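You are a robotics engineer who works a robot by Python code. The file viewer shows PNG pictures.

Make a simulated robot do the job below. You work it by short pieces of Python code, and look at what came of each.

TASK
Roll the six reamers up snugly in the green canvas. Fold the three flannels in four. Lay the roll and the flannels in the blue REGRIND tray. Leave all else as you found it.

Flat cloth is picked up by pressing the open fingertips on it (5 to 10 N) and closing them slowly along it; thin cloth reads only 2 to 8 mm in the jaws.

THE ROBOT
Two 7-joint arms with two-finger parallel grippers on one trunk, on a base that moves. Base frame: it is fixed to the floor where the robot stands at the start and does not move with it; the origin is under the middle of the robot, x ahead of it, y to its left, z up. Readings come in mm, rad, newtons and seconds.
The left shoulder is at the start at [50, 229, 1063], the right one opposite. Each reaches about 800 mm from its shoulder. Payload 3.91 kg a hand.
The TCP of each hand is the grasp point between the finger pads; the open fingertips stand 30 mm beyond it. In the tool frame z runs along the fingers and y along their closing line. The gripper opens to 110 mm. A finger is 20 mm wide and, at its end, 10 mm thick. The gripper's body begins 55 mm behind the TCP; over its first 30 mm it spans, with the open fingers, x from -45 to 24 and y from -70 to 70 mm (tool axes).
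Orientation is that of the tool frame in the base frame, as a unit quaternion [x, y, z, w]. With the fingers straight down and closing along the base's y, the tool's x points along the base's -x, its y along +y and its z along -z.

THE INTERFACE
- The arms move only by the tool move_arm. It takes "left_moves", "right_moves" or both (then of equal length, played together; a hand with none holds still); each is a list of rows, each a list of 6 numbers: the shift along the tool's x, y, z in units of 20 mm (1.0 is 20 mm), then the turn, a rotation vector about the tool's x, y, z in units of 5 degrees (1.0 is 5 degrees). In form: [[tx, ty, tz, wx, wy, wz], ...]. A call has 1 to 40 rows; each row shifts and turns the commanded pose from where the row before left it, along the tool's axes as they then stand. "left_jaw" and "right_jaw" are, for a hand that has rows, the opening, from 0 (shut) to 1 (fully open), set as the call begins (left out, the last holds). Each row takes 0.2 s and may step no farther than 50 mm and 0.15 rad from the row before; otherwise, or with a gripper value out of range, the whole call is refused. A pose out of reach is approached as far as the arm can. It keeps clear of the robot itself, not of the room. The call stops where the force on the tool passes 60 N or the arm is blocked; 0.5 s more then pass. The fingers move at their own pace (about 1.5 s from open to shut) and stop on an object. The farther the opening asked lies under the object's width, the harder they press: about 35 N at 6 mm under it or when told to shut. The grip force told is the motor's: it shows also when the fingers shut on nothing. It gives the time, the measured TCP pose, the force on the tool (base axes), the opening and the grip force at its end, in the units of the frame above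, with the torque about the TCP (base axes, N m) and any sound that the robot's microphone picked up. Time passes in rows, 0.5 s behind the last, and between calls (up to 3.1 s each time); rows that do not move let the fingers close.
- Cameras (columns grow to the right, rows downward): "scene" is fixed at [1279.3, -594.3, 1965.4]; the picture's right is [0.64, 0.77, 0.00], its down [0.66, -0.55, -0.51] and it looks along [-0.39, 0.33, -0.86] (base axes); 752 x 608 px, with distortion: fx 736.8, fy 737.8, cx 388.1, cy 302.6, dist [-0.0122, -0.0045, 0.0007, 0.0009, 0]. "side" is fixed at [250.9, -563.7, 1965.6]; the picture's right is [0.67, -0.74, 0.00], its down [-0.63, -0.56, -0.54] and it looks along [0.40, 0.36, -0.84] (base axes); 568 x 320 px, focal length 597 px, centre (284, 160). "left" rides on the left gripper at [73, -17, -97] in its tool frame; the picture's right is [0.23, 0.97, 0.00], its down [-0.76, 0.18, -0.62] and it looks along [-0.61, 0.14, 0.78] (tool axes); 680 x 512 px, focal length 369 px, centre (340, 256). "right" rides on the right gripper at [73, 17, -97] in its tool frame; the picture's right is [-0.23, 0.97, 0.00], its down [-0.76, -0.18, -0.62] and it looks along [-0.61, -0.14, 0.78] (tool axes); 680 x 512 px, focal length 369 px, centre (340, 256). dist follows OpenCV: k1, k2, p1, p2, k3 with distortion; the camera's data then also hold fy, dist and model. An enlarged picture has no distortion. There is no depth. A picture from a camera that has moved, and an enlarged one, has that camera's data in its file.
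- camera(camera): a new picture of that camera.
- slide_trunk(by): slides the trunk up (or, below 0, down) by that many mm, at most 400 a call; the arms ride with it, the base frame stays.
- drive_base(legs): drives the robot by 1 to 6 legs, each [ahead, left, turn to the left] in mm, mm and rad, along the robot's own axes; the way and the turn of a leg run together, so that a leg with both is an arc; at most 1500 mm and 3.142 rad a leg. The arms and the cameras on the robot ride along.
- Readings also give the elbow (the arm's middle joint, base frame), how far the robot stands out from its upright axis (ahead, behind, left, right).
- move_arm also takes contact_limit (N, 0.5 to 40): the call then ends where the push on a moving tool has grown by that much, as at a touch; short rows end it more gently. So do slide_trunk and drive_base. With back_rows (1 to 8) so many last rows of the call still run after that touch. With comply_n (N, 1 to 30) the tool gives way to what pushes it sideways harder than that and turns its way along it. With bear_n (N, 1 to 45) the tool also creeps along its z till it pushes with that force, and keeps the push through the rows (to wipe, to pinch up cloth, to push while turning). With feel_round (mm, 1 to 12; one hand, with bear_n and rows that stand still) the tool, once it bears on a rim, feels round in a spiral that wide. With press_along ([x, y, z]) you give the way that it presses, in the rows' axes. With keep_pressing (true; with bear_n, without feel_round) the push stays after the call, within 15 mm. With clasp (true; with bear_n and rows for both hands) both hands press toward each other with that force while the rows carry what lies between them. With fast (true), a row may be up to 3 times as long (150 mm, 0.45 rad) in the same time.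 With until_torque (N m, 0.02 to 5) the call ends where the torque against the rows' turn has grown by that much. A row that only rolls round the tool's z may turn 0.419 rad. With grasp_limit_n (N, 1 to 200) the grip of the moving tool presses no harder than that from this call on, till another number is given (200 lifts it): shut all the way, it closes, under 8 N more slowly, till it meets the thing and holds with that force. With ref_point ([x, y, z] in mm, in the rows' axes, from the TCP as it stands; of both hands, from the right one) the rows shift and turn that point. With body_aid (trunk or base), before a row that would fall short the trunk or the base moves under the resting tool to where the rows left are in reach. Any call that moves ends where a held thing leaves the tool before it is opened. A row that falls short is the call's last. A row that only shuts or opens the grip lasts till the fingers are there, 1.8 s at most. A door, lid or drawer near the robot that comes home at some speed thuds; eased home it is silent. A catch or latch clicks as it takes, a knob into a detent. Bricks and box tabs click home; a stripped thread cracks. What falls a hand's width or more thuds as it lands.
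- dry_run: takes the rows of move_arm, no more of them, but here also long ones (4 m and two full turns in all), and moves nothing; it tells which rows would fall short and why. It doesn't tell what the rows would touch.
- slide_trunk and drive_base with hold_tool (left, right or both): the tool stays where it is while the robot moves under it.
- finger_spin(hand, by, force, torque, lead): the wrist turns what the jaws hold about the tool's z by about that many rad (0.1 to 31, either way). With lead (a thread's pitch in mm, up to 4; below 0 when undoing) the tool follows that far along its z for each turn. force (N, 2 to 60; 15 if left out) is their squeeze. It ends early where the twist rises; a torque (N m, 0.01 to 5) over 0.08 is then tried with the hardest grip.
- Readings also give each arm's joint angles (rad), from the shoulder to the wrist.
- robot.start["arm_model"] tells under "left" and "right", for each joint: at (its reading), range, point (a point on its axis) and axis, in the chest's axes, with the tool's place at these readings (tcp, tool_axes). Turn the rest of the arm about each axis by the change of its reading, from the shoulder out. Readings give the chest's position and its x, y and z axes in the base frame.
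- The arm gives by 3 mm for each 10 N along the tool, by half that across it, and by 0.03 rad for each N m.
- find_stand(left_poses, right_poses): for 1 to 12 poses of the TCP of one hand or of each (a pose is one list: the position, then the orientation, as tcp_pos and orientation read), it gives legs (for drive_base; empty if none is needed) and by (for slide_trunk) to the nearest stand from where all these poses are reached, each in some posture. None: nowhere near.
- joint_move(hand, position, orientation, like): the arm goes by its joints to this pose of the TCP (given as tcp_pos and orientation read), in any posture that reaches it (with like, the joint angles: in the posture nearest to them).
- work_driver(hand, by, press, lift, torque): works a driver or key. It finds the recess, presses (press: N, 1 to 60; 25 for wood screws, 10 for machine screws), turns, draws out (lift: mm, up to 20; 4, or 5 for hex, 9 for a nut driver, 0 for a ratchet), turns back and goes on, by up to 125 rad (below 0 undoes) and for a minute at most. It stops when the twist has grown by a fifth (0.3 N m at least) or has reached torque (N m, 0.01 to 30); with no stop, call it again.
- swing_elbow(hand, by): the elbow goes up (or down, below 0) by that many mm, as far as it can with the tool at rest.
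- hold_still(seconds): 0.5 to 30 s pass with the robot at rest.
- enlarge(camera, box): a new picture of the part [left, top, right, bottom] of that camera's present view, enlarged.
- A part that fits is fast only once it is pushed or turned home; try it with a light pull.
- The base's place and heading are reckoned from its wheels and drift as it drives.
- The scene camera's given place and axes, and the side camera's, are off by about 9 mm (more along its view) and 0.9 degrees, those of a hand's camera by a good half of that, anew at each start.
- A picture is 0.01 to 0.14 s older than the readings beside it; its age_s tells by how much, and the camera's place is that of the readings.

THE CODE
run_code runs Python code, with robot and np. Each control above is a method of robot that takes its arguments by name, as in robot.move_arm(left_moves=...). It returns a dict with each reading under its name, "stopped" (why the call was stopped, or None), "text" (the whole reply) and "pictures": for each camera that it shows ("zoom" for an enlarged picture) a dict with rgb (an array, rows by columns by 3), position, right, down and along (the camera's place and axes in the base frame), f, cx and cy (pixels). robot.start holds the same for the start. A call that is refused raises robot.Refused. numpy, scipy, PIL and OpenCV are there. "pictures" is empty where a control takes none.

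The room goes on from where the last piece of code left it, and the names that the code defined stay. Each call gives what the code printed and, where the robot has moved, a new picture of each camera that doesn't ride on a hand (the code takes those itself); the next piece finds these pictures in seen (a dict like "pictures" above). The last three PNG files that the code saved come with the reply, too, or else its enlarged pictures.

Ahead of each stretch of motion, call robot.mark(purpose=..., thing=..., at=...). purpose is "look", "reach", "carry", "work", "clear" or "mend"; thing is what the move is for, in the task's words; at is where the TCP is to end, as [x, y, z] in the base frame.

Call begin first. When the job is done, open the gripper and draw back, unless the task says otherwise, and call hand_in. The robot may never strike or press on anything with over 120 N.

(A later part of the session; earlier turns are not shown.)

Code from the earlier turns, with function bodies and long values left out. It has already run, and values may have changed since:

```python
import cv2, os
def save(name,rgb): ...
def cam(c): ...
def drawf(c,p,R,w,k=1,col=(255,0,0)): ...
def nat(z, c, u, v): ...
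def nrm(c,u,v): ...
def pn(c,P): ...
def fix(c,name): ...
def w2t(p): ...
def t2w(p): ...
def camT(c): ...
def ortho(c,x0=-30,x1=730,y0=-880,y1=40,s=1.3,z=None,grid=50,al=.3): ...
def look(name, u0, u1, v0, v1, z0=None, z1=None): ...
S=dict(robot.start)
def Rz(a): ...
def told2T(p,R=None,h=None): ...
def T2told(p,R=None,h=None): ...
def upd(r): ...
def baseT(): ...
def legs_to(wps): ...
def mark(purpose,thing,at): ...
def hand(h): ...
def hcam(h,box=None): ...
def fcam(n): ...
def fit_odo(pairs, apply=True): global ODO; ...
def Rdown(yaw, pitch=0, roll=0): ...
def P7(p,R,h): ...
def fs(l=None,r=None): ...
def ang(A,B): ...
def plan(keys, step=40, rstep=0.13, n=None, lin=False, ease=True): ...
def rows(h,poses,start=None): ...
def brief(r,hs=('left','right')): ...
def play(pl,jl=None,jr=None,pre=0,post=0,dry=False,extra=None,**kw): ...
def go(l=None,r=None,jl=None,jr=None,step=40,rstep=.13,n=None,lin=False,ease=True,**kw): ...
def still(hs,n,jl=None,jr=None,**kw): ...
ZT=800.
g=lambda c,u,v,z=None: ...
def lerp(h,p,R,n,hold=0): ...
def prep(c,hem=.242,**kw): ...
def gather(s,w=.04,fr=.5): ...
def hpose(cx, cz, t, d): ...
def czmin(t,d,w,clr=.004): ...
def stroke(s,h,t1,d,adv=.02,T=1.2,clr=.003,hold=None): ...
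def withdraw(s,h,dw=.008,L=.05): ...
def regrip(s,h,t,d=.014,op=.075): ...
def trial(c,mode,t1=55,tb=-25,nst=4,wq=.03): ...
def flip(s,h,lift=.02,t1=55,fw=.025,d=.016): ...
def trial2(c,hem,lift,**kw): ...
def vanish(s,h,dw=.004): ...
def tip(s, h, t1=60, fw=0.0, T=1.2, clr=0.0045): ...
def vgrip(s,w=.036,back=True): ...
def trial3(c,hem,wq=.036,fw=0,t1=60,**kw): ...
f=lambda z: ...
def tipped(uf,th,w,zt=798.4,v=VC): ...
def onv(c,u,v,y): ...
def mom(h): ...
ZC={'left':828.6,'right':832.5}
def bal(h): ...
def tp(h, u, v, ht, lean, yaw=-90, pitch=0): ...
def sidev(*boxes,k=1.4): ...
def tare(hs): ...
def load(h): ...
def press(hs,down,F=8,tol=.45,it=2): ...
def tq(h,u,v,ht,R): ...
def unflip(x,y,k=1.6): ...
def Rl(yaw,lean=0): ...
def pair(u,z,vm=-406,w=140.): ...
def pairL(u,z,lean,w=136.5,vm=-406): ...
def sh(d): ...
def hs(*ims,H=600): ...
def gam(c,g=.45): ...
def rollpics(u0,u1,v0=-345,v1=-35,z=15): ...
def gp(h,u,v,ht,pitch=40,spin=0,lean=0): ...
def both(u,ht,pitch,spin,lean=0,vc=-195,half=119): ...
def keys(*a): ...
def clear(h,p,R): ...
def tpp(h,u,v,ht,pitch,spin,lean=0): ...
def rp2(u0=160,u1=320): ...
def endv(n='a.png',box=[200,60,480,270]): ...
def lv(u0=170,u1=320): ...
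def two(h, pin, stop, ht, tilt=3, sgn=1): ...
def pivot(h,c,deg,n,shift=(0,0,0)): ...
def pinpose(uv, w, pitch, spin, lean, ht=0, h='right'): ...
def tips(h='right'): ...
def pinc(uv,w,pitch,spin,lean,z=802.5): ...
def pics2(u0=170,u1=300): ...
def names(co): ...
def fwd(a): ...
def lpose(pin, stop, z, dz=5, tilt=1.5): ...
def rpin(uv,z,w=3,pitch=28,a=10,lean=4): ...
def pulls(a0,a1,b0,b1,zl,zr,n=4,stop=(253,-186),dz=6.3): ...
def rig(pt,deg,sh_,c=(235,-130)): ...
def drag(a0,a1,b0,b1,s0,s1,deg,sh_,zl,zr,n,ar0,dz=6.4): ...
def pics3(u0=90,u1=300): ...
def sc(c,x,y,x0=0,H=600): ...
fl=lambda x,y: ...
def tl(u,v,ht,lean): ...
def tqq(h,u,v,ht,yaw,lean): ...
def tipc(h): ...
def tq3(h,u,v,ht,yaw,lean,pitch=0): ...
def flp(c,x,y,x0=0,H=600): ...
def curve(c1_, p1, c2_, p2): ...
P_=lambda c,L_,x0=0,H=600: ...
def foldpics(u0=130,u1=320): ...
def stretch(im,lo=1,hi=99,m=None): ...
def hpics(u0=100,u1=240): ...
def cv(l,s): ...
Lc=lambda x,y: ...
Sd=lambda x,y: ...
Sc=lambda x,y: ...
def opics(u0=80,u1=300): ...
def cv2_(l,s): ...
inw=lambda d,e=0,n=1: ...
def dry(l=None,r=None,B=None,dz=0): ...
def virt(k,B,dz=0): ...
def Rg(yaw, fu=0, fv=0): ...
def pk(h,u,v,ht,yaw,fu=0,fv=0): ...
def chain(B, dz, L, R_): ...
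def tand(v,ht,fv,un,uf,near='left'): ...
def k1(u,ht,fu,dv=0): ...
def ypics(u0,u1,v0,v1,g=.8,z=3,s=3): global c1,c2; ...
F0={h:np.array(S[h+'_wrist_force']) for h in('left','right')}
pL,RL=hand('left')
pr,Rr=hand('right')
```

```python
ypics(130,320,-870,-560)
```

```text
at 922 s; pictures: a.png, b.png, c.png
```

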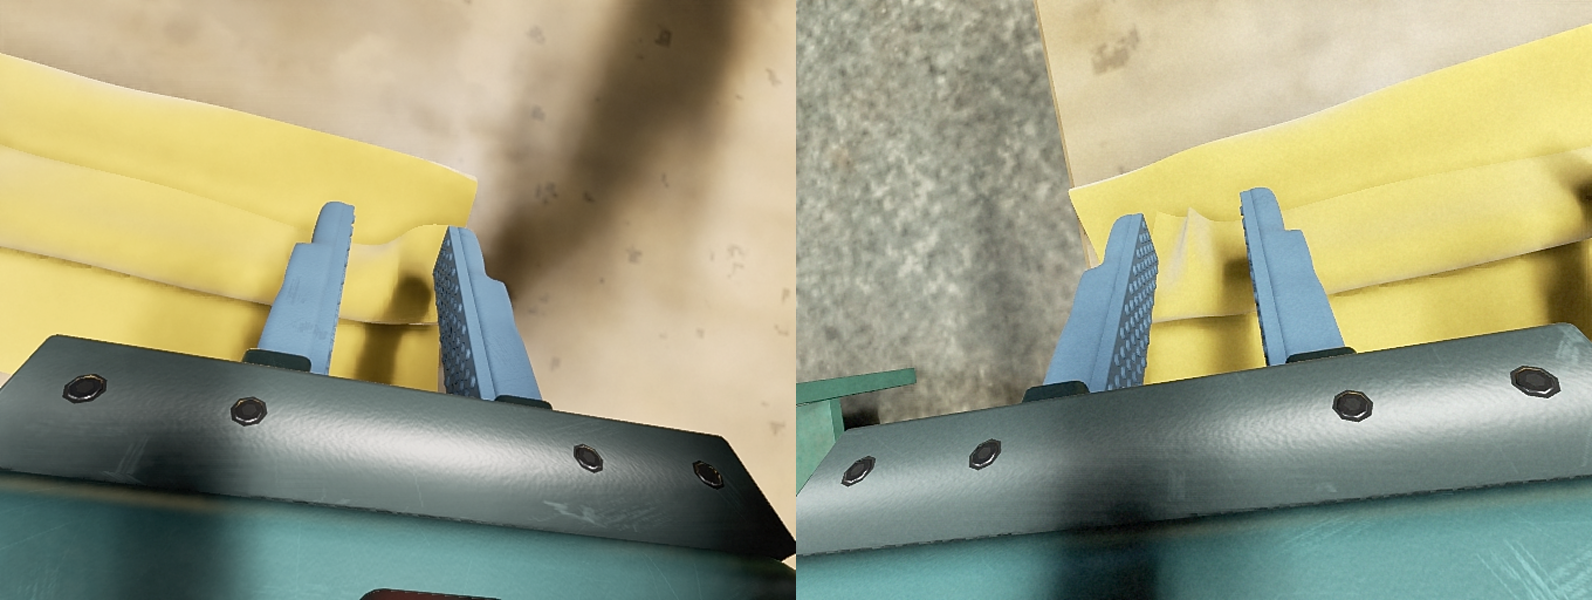

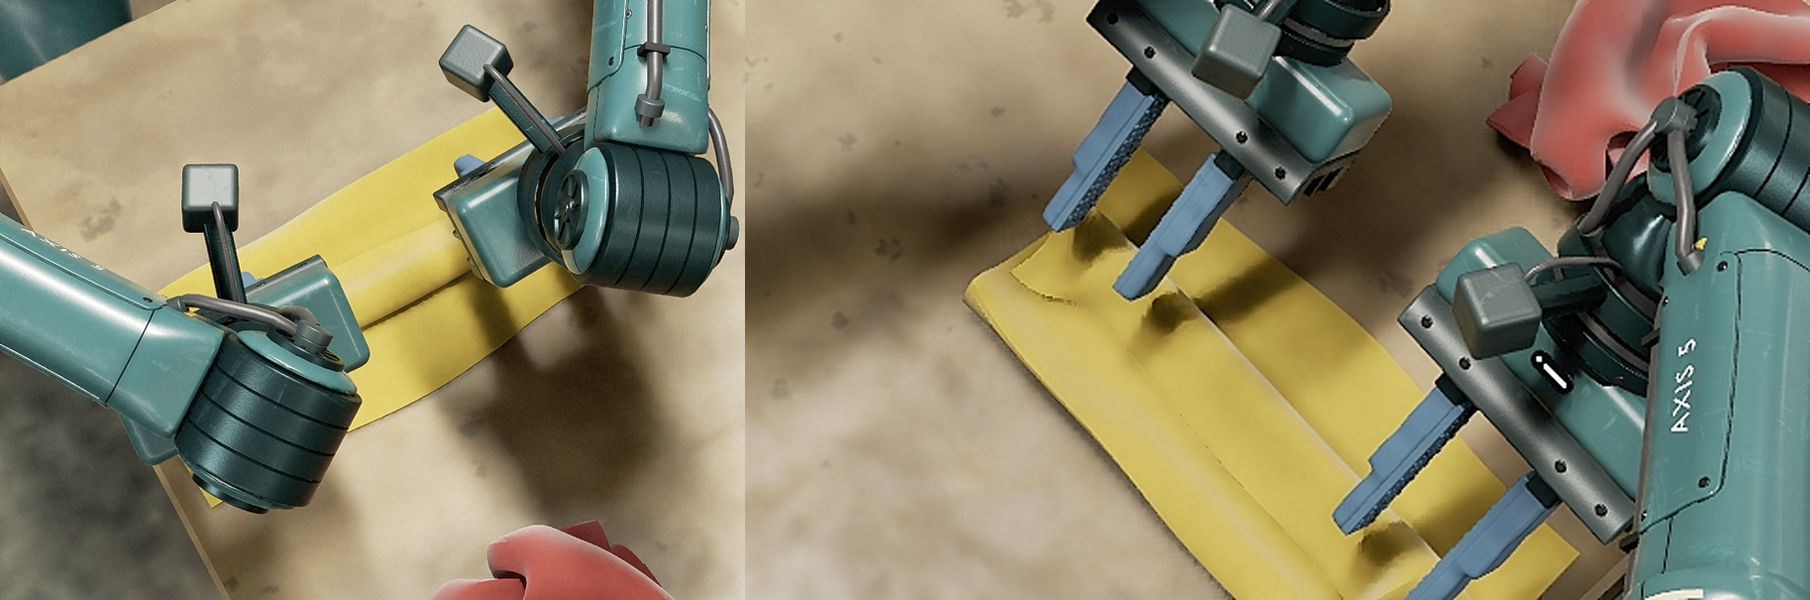

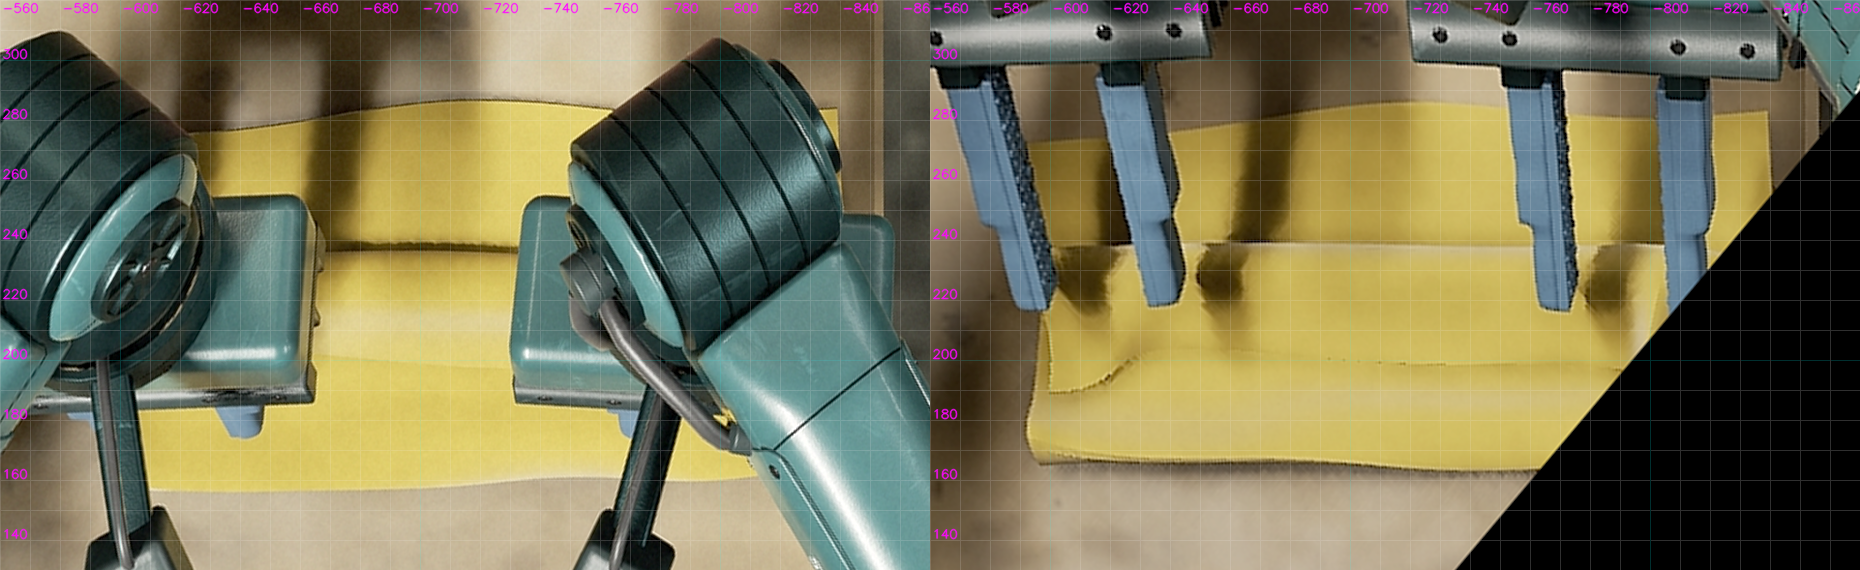

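```python
cl=hcam('left');cr=hcam('right')
def cst(im,lo=120,hi=245):
    g=cv2.cvtColor(im,cv2.COLOR_RGB2GRAY).astype(float)
    return np.repeat(np.clip((g-lo)/(hi-lo)*255,0,255).astype(np.uint8)[...,None],3,2)
a=ortho(cl,140,290,-720,-570,6,ZT+2,10,.12);b=ortho(cr,140,290,-860,-710,6,ZT+6,10,.12)
save('a.png',np.hstack([a,b]))
save('b.png',np.hstack([cst(a,160,235),cst(b,160,235)]))
print(S['left_joints'] if 'left_joints' in S else list(S.keys()))
```

```text
['stopped', 'text', 'time_s', 'left_tcp_pos', 'left_orientation', 'left_wrist_force', 'left_moment', 'left_gripper_width', 'left_grip_force', 'left_joint angles', 'left_elbow', 'right_tcp_pos', 'right_orientation', 'right_wrist_force', 'right_moment', 'right_gripper_width', 'right_grip_force', 'right_joint angles', 'right_elbow', 'trunk travel left (down, up)', 'robot x, y, heading', 'stands out', 'chest position', 'chest axes', 'pictures', 'arm_model', 'stops so far', 'stopped in leg 3', "right joints allow a turn about the tool's z of", 'a touch in row 5; it went on from row 7', 'left_mean force', 'right_mean force', "left joints allow a turn about the tool's z of", 'stopped in row 5 (right hand)', 'stopped in row 6 (left hand)', 'stopped in row 6 (right hand)', 'stopped in row 5 (left hand)', 'stopped in row 10 (right hand)', 'stopped in row 8 (left hand)', 'stopped in row 7 (right hand)', 'left hand out of reach, approached as far as the arm can']
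at 922 s; pictures: a.png, b.png
```

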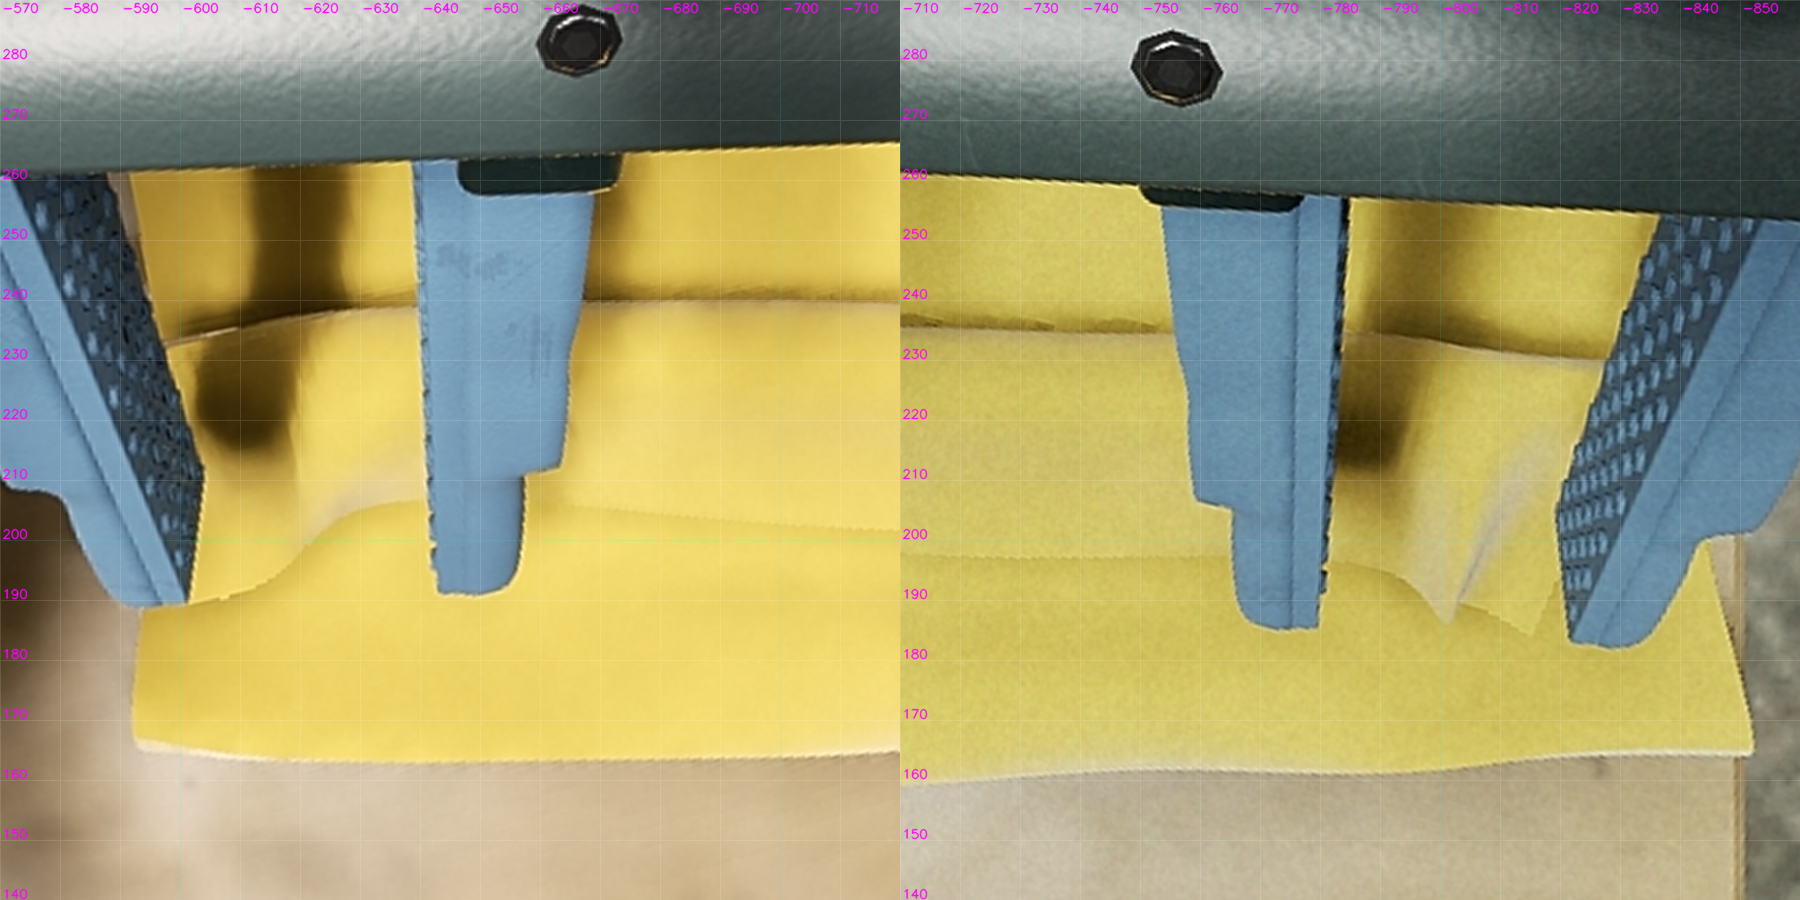

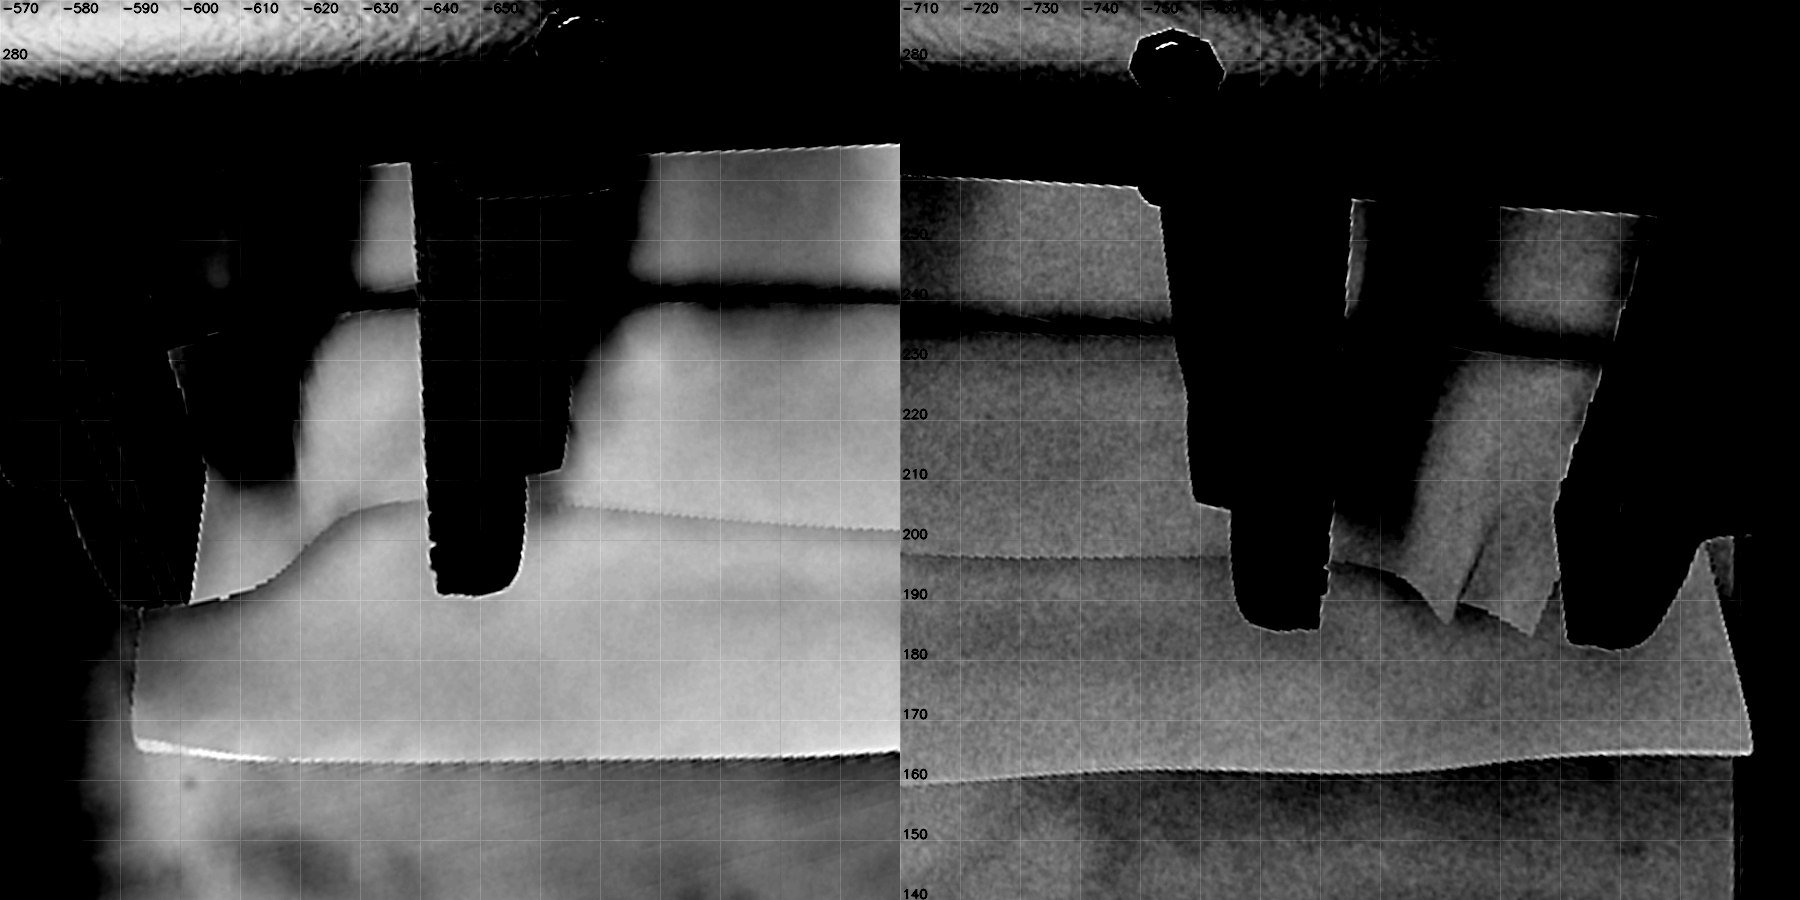

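```python
Kl=[pk('left',204,-629,20,-3,24,0),pk('left',202,-630,8,-8,15,0)];Kr=[pk('right',199,-792,20,0,24,0),pk('right',195,-790,8,3,15,0)]
for k in (Kl[-1],Kr[-1]):
    p,R=k;print(np.round([p+R@[0,s*20,30] for s in(-1,1)],1))
o=go(l=Kl,r=Kr,dry=True)
o=go(l=Kl+[pk('left',280,-628,8,0,10,0)],r=Kr+[pk('right',280,-790,8,0,10,0)],dry=True)
```

```text
[[ 199.3 -649.8  809.9]
 [ 204.7 -610.2  808.5]]
[[ 196.  -810.   812.7]
 [ 194.  -770.   813.2]]
5 rows: every row is in reach
7 rows: every row is in reach
at 922 s; pictures: scene, side
```

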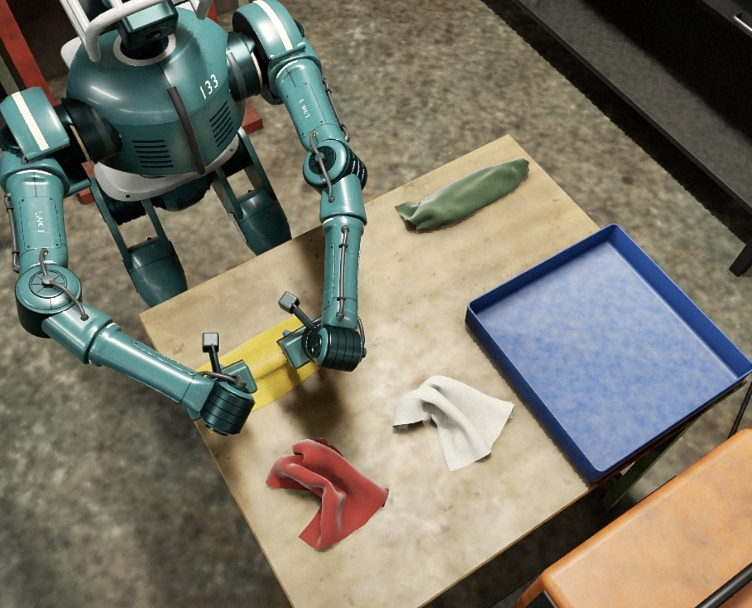

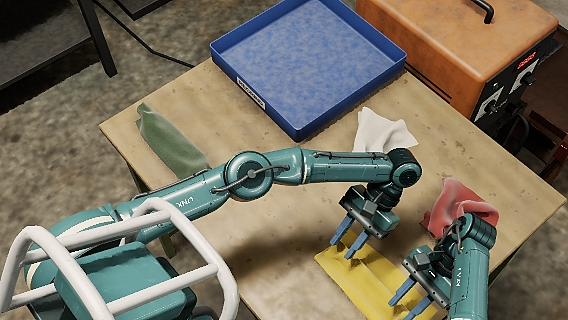

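```python
def py_(h,u,v,ht,yaw,lean,roll=0):
    # lean about the closing line, then yaw
    R=Rz(np.radians(yaw))@Rg(0,lean,roll);return (np.array([u,v,ZC[h]-30+ht+9*abs(R[2,0])+8*abs(R[2,1])])-R@[0,0,30],R)
Kl=[py_('left',204,-629,20,5,24),py_('left',202,-630,8,8,15)];Kr=[py_('right',199,-792,20,-3,24),py_('right',195,-790,8,-3,15)]
for k in (Kl[-1],Kr[-1]):
    p,R=k;print(np.round([p+R@[0,s*20,30] for s in(-1,1)],1))
mark('mend','yellow flannel: turned-back hem',Kl[-1][0])
go(l=Kl,r=Kr,step=20)
press(['left','right'],4,F=3,it=0)
print(tipc('left'),tipc('right'))
ypics(130,320,-870,-560)
```

```text
[[ 204.8 -649.8  808.9]
 [ 199.2 -610.2  808.9]]
[[ 194.  -810.   812.8]
 [ 196.  -770.   812.8]]
left [ 210.3 -628.9  838.2] z [-0.26, -0.04, -0.97] F [0.6 0.5 0.6] w 30.6 g 0.2
right [ 202.8 -789.8  842.2] z [-0.25, 0.01, -0.97] F [-0.4 -0.4  0.2] w 30.6 g 0.0
t 923.2 ["left joints allow a turn about the tool's z of: [4.189, -2.094]", "right joints allow a turn about the tool's z of: [5.411, -0.873]", 'stops so far: 1']
left [ 208.3 -629.   833.1] z [-0.26, -0.04, -0.97] F [0.6 0.2 1.4] w 30.6 g 0.1
right [ 201.5 -790.2  836.4] z [-0.26, 0.01, -0.97] F [-0.4 -0.4  2.8] w 29.7 g 0.2
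t 924.8 ["left joints allow a turn about the tool's z of: [4.189, -2.094]", "right joints allow a turn about the tool's z of: [5.411, -0.873]", 'stops so far: 1']
left balance -3.06 N 0.8 corr -0.19
right balance 0.08 N 2.5 corr 0
[ 200.6 -630.     5.5] [ 193.7 -789.8    4.9]
at 925 s; pictures: scene, side, a.png, b.png, c.png
```

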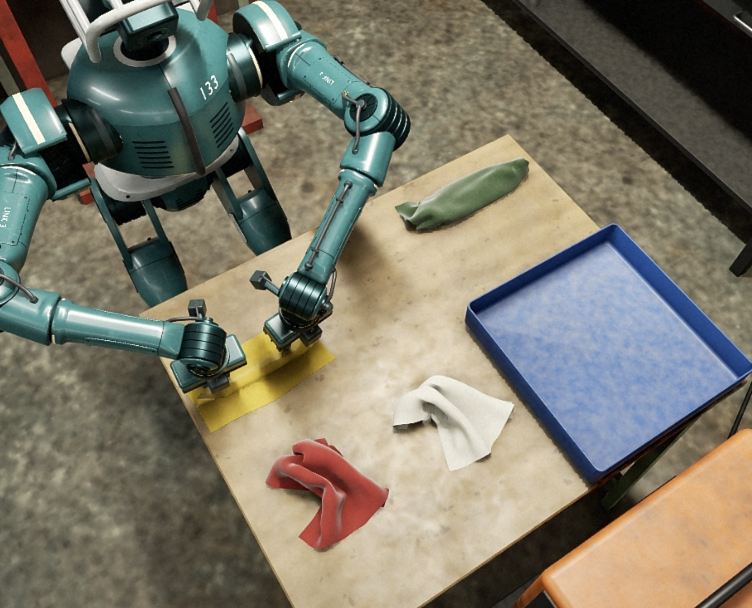

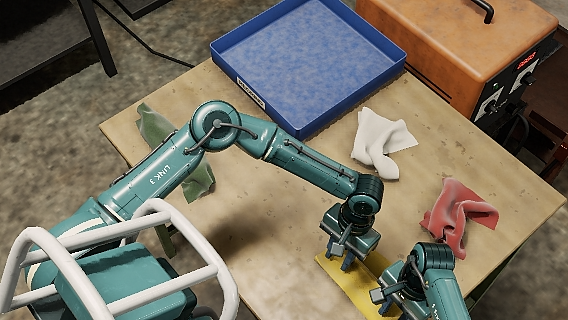

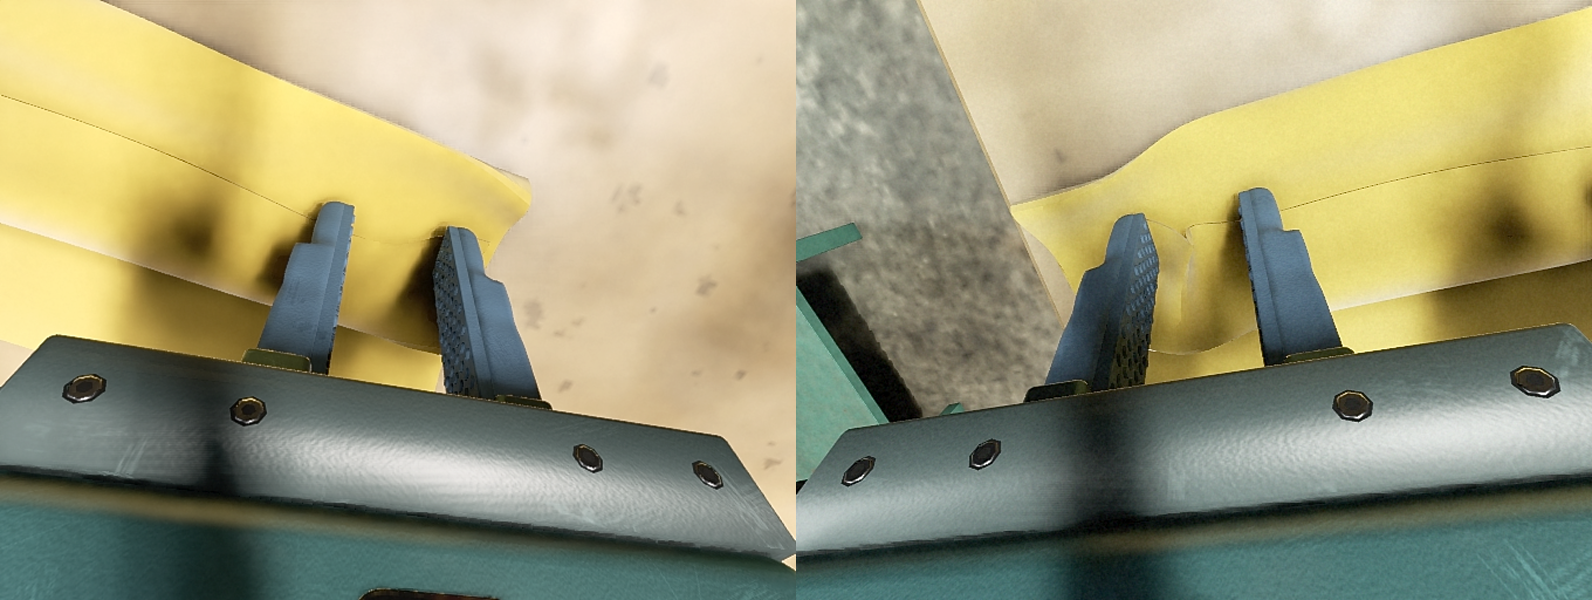

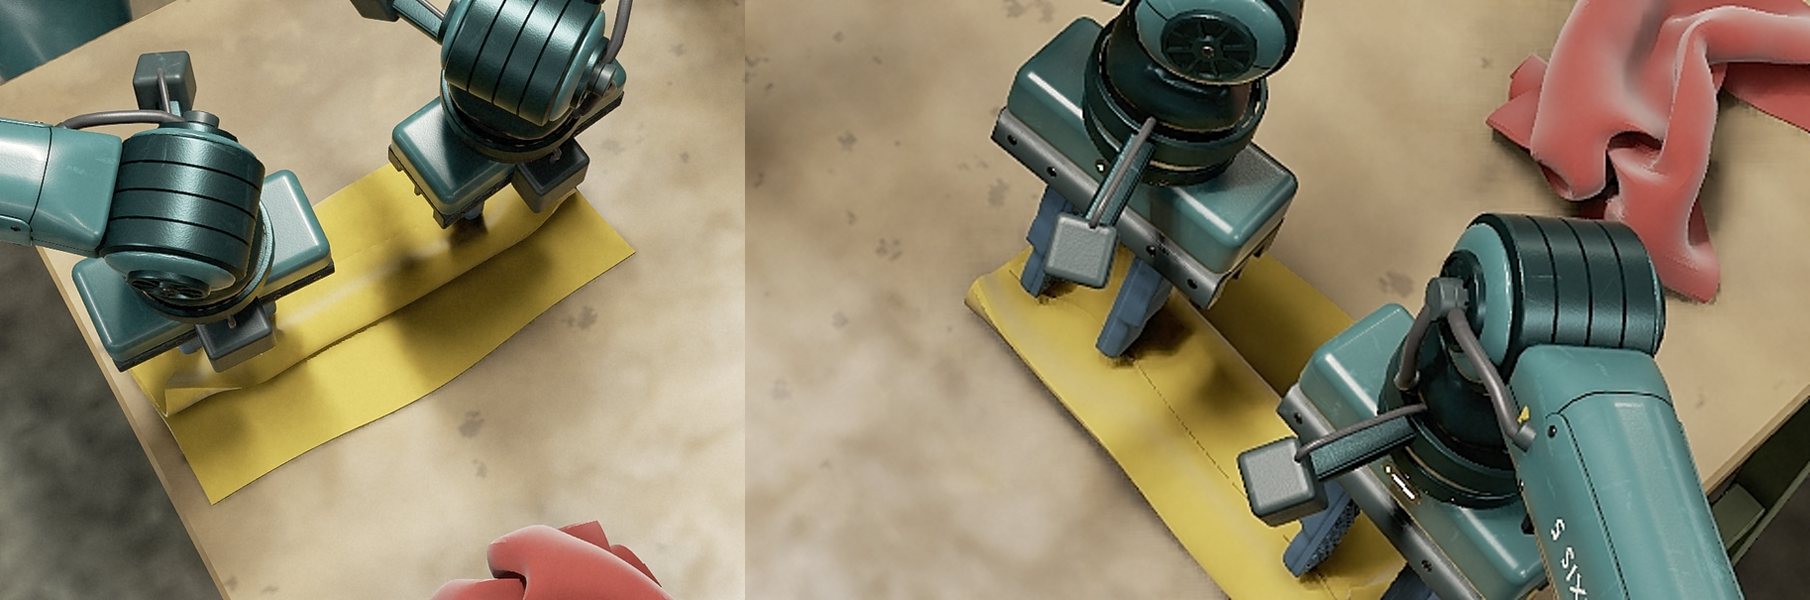

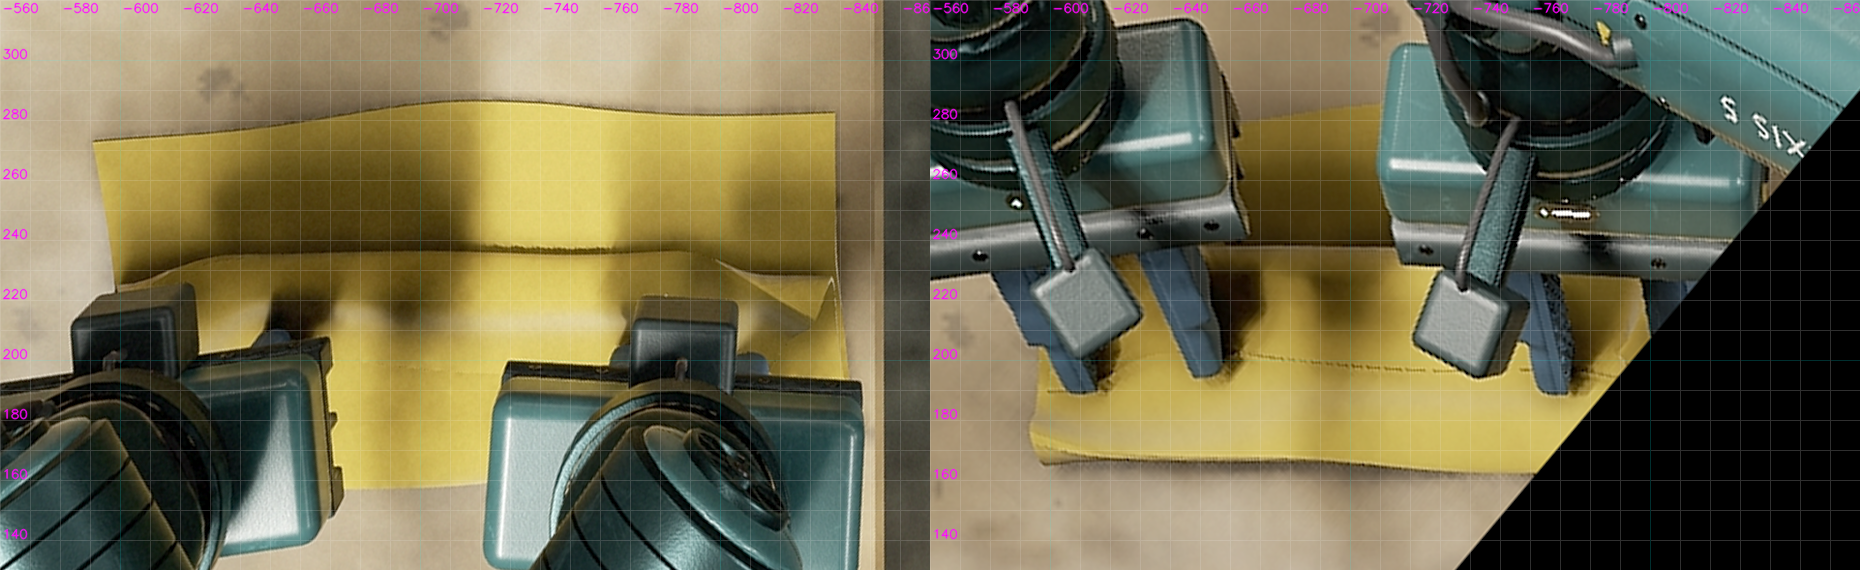

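```python
pL,RL=hand('left');pr,Rr=hand('right')
mark('mend','yellow flannel: turned-back hem',pL+[24,0,0])
go(l=[(pL+[24,1,0],Rz(np.radians(-2))@RL)],r=[(pr+[24,-2,0],Rr)],n=5,bear_n=2.5)
print(tipc('left'),tipc('right'))
ypics(130,320,-870,-560)
```

```text
left [ 231.  -628.8  832.4] z [-0.26, -0.03, -0.97] F [-1.  -0.   4.6] w 30.3 g 0.1
right [ 223.4 -791.6  836.4] z [-0.26, 0.01, -0.96] F [-1.5  0.6  4.8] w 29.7 g 0.4
t 926.3 ["left joints allow a turn about the tool's z of: [4.014, -2.269]", "right joints allow a turn about the tool's z of: [5.411, -0.698]", 'stops so far: 1']
[ 223.3 -629.6    4.8] [ 215.6 -791.2    5. ]
at 926 s; pictures: scene, side, a.png, b.png, c.png
```

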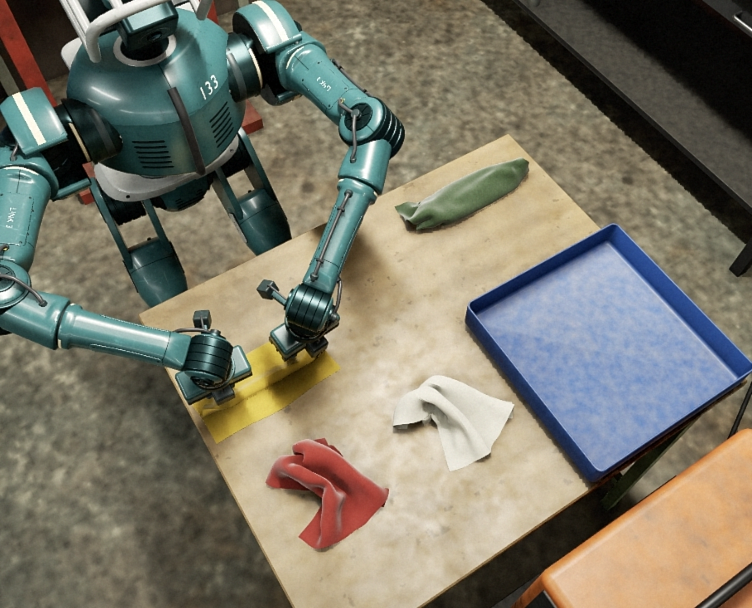

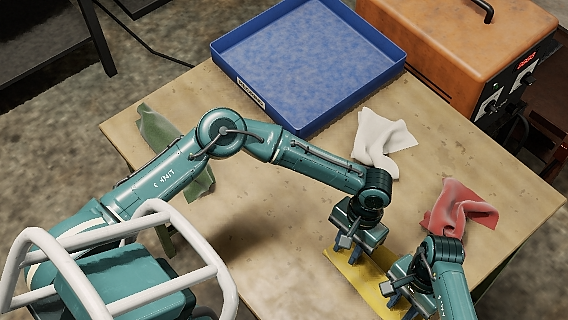

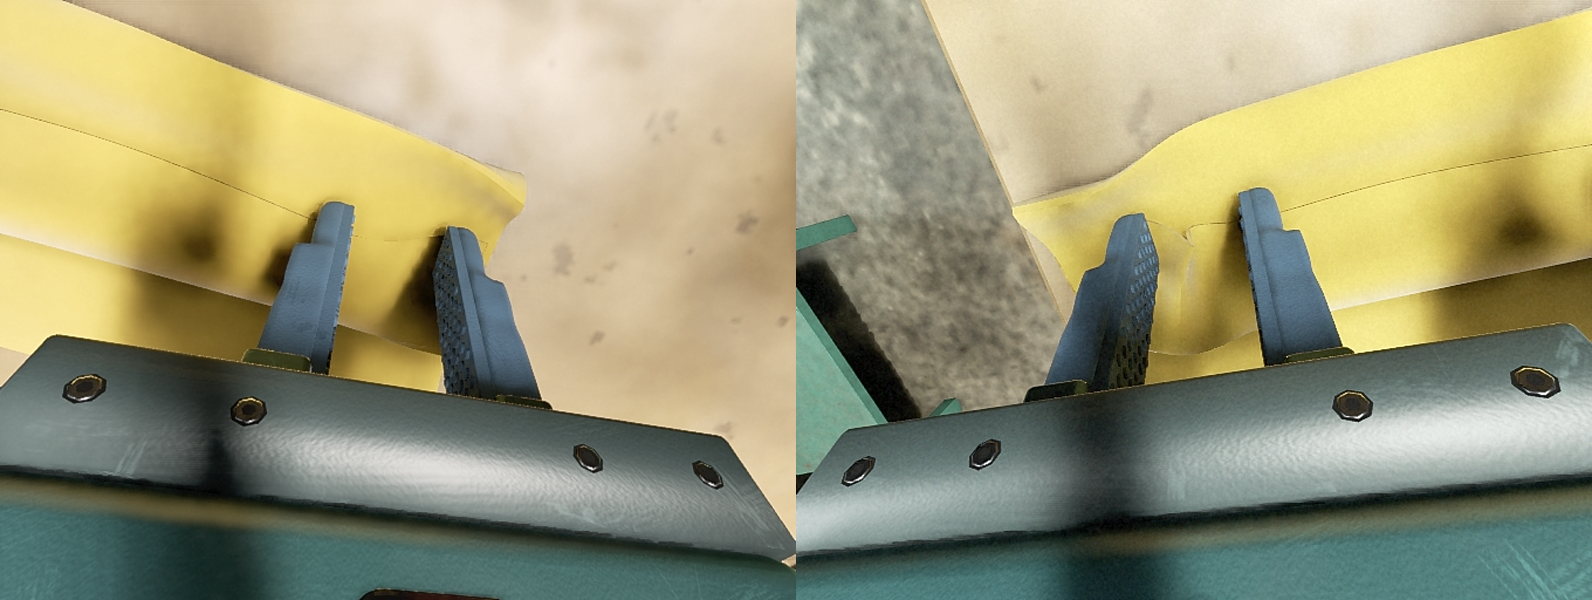

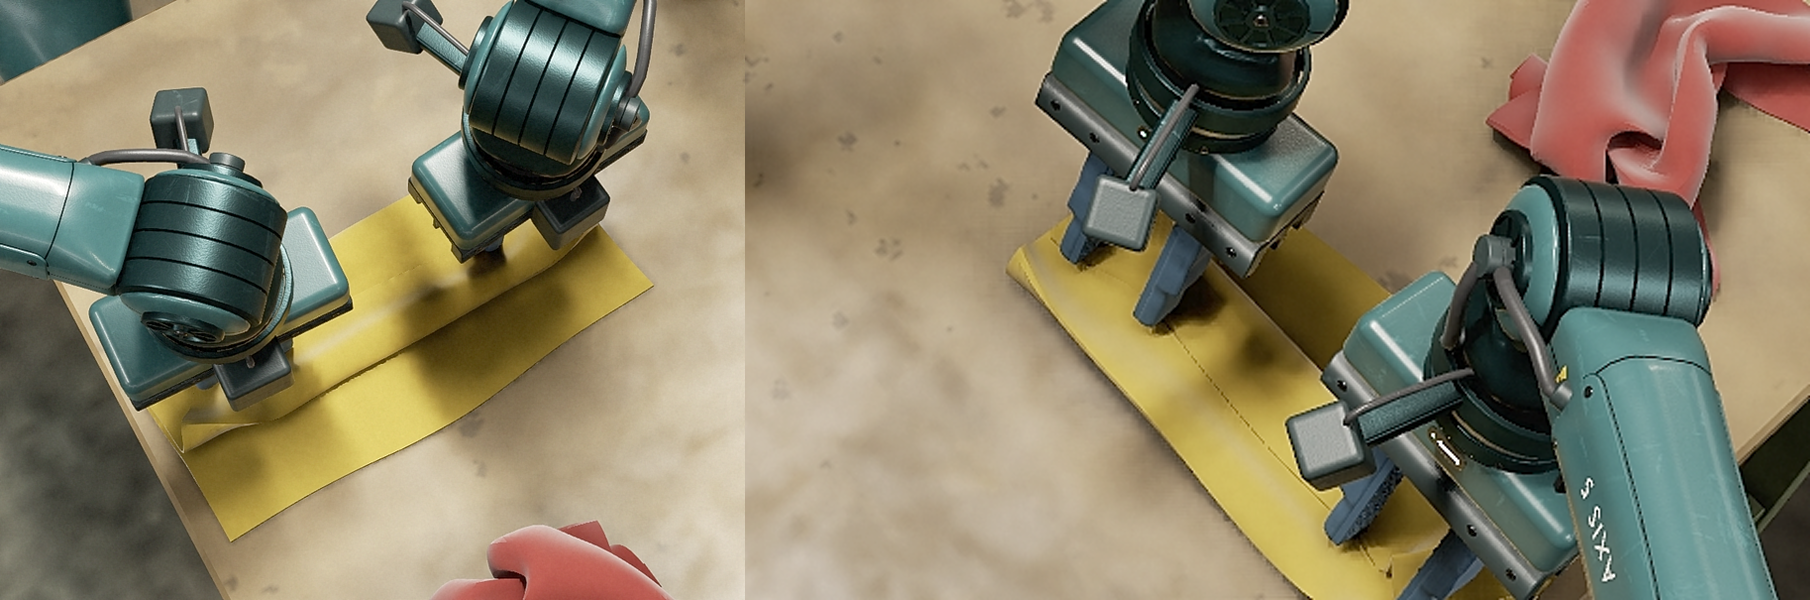

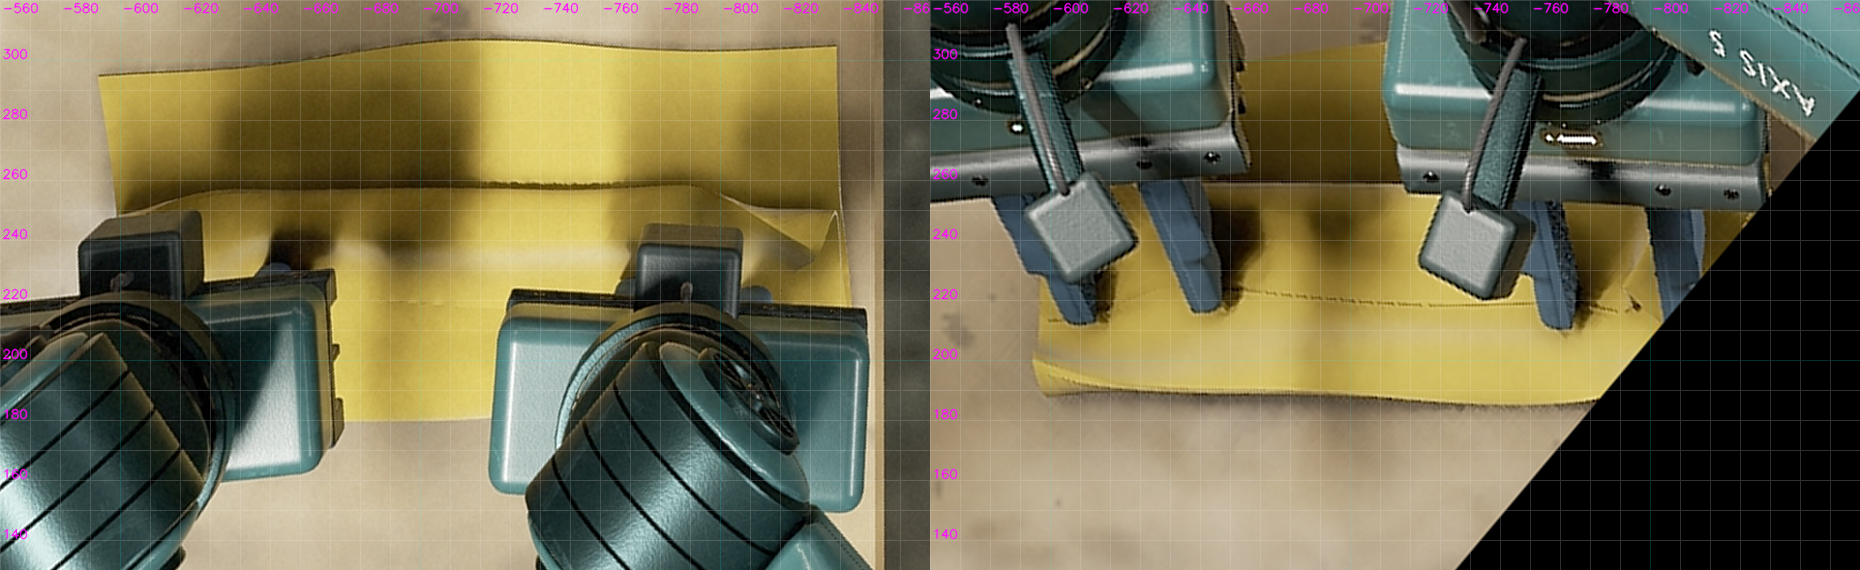

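```python
pL,RL=hand('left');pr,Rr=hand('right')
mark('mend','yellow flannel: turned-back hem',pL+[42,0,2.4])
go(l=[(pL+[0,0,2.4],RL),(pL+[42,1,2.4],Rz(np.radians(-3))@RL)],r=[(pr+[0,0,2.3],Rr),(pr+[42,-3,2.3],Rr)],step=[2.5,9],lin=True)
print(tipc('left'),tipc('right'))
ypics(150,340,-870,-560)
```

```text
left [ 273.3 -626.7  832.5] z [-0.26, -0.01, -0.97] F [-0.  -0.6  2.3] w 30.3 g 0.1
right [ 267.  -795.2  836.9] z [-0.26, 0.01, -0.97] F [-0.9  0.3  2.1] w 29.7 g 0.2
t 928.8 ["left joints allow a turn about the tool's z of: [3.84, -2.269]", "right joints allow a turn about the tool's z of: [5.585, -0.524]", 'stops so far: 1']
[ 265.6 -627.1    4.9] [ 259.2 -794.8    5.4]
at 929 s; pictures: scene, side, a.png, b.png, c.png
```

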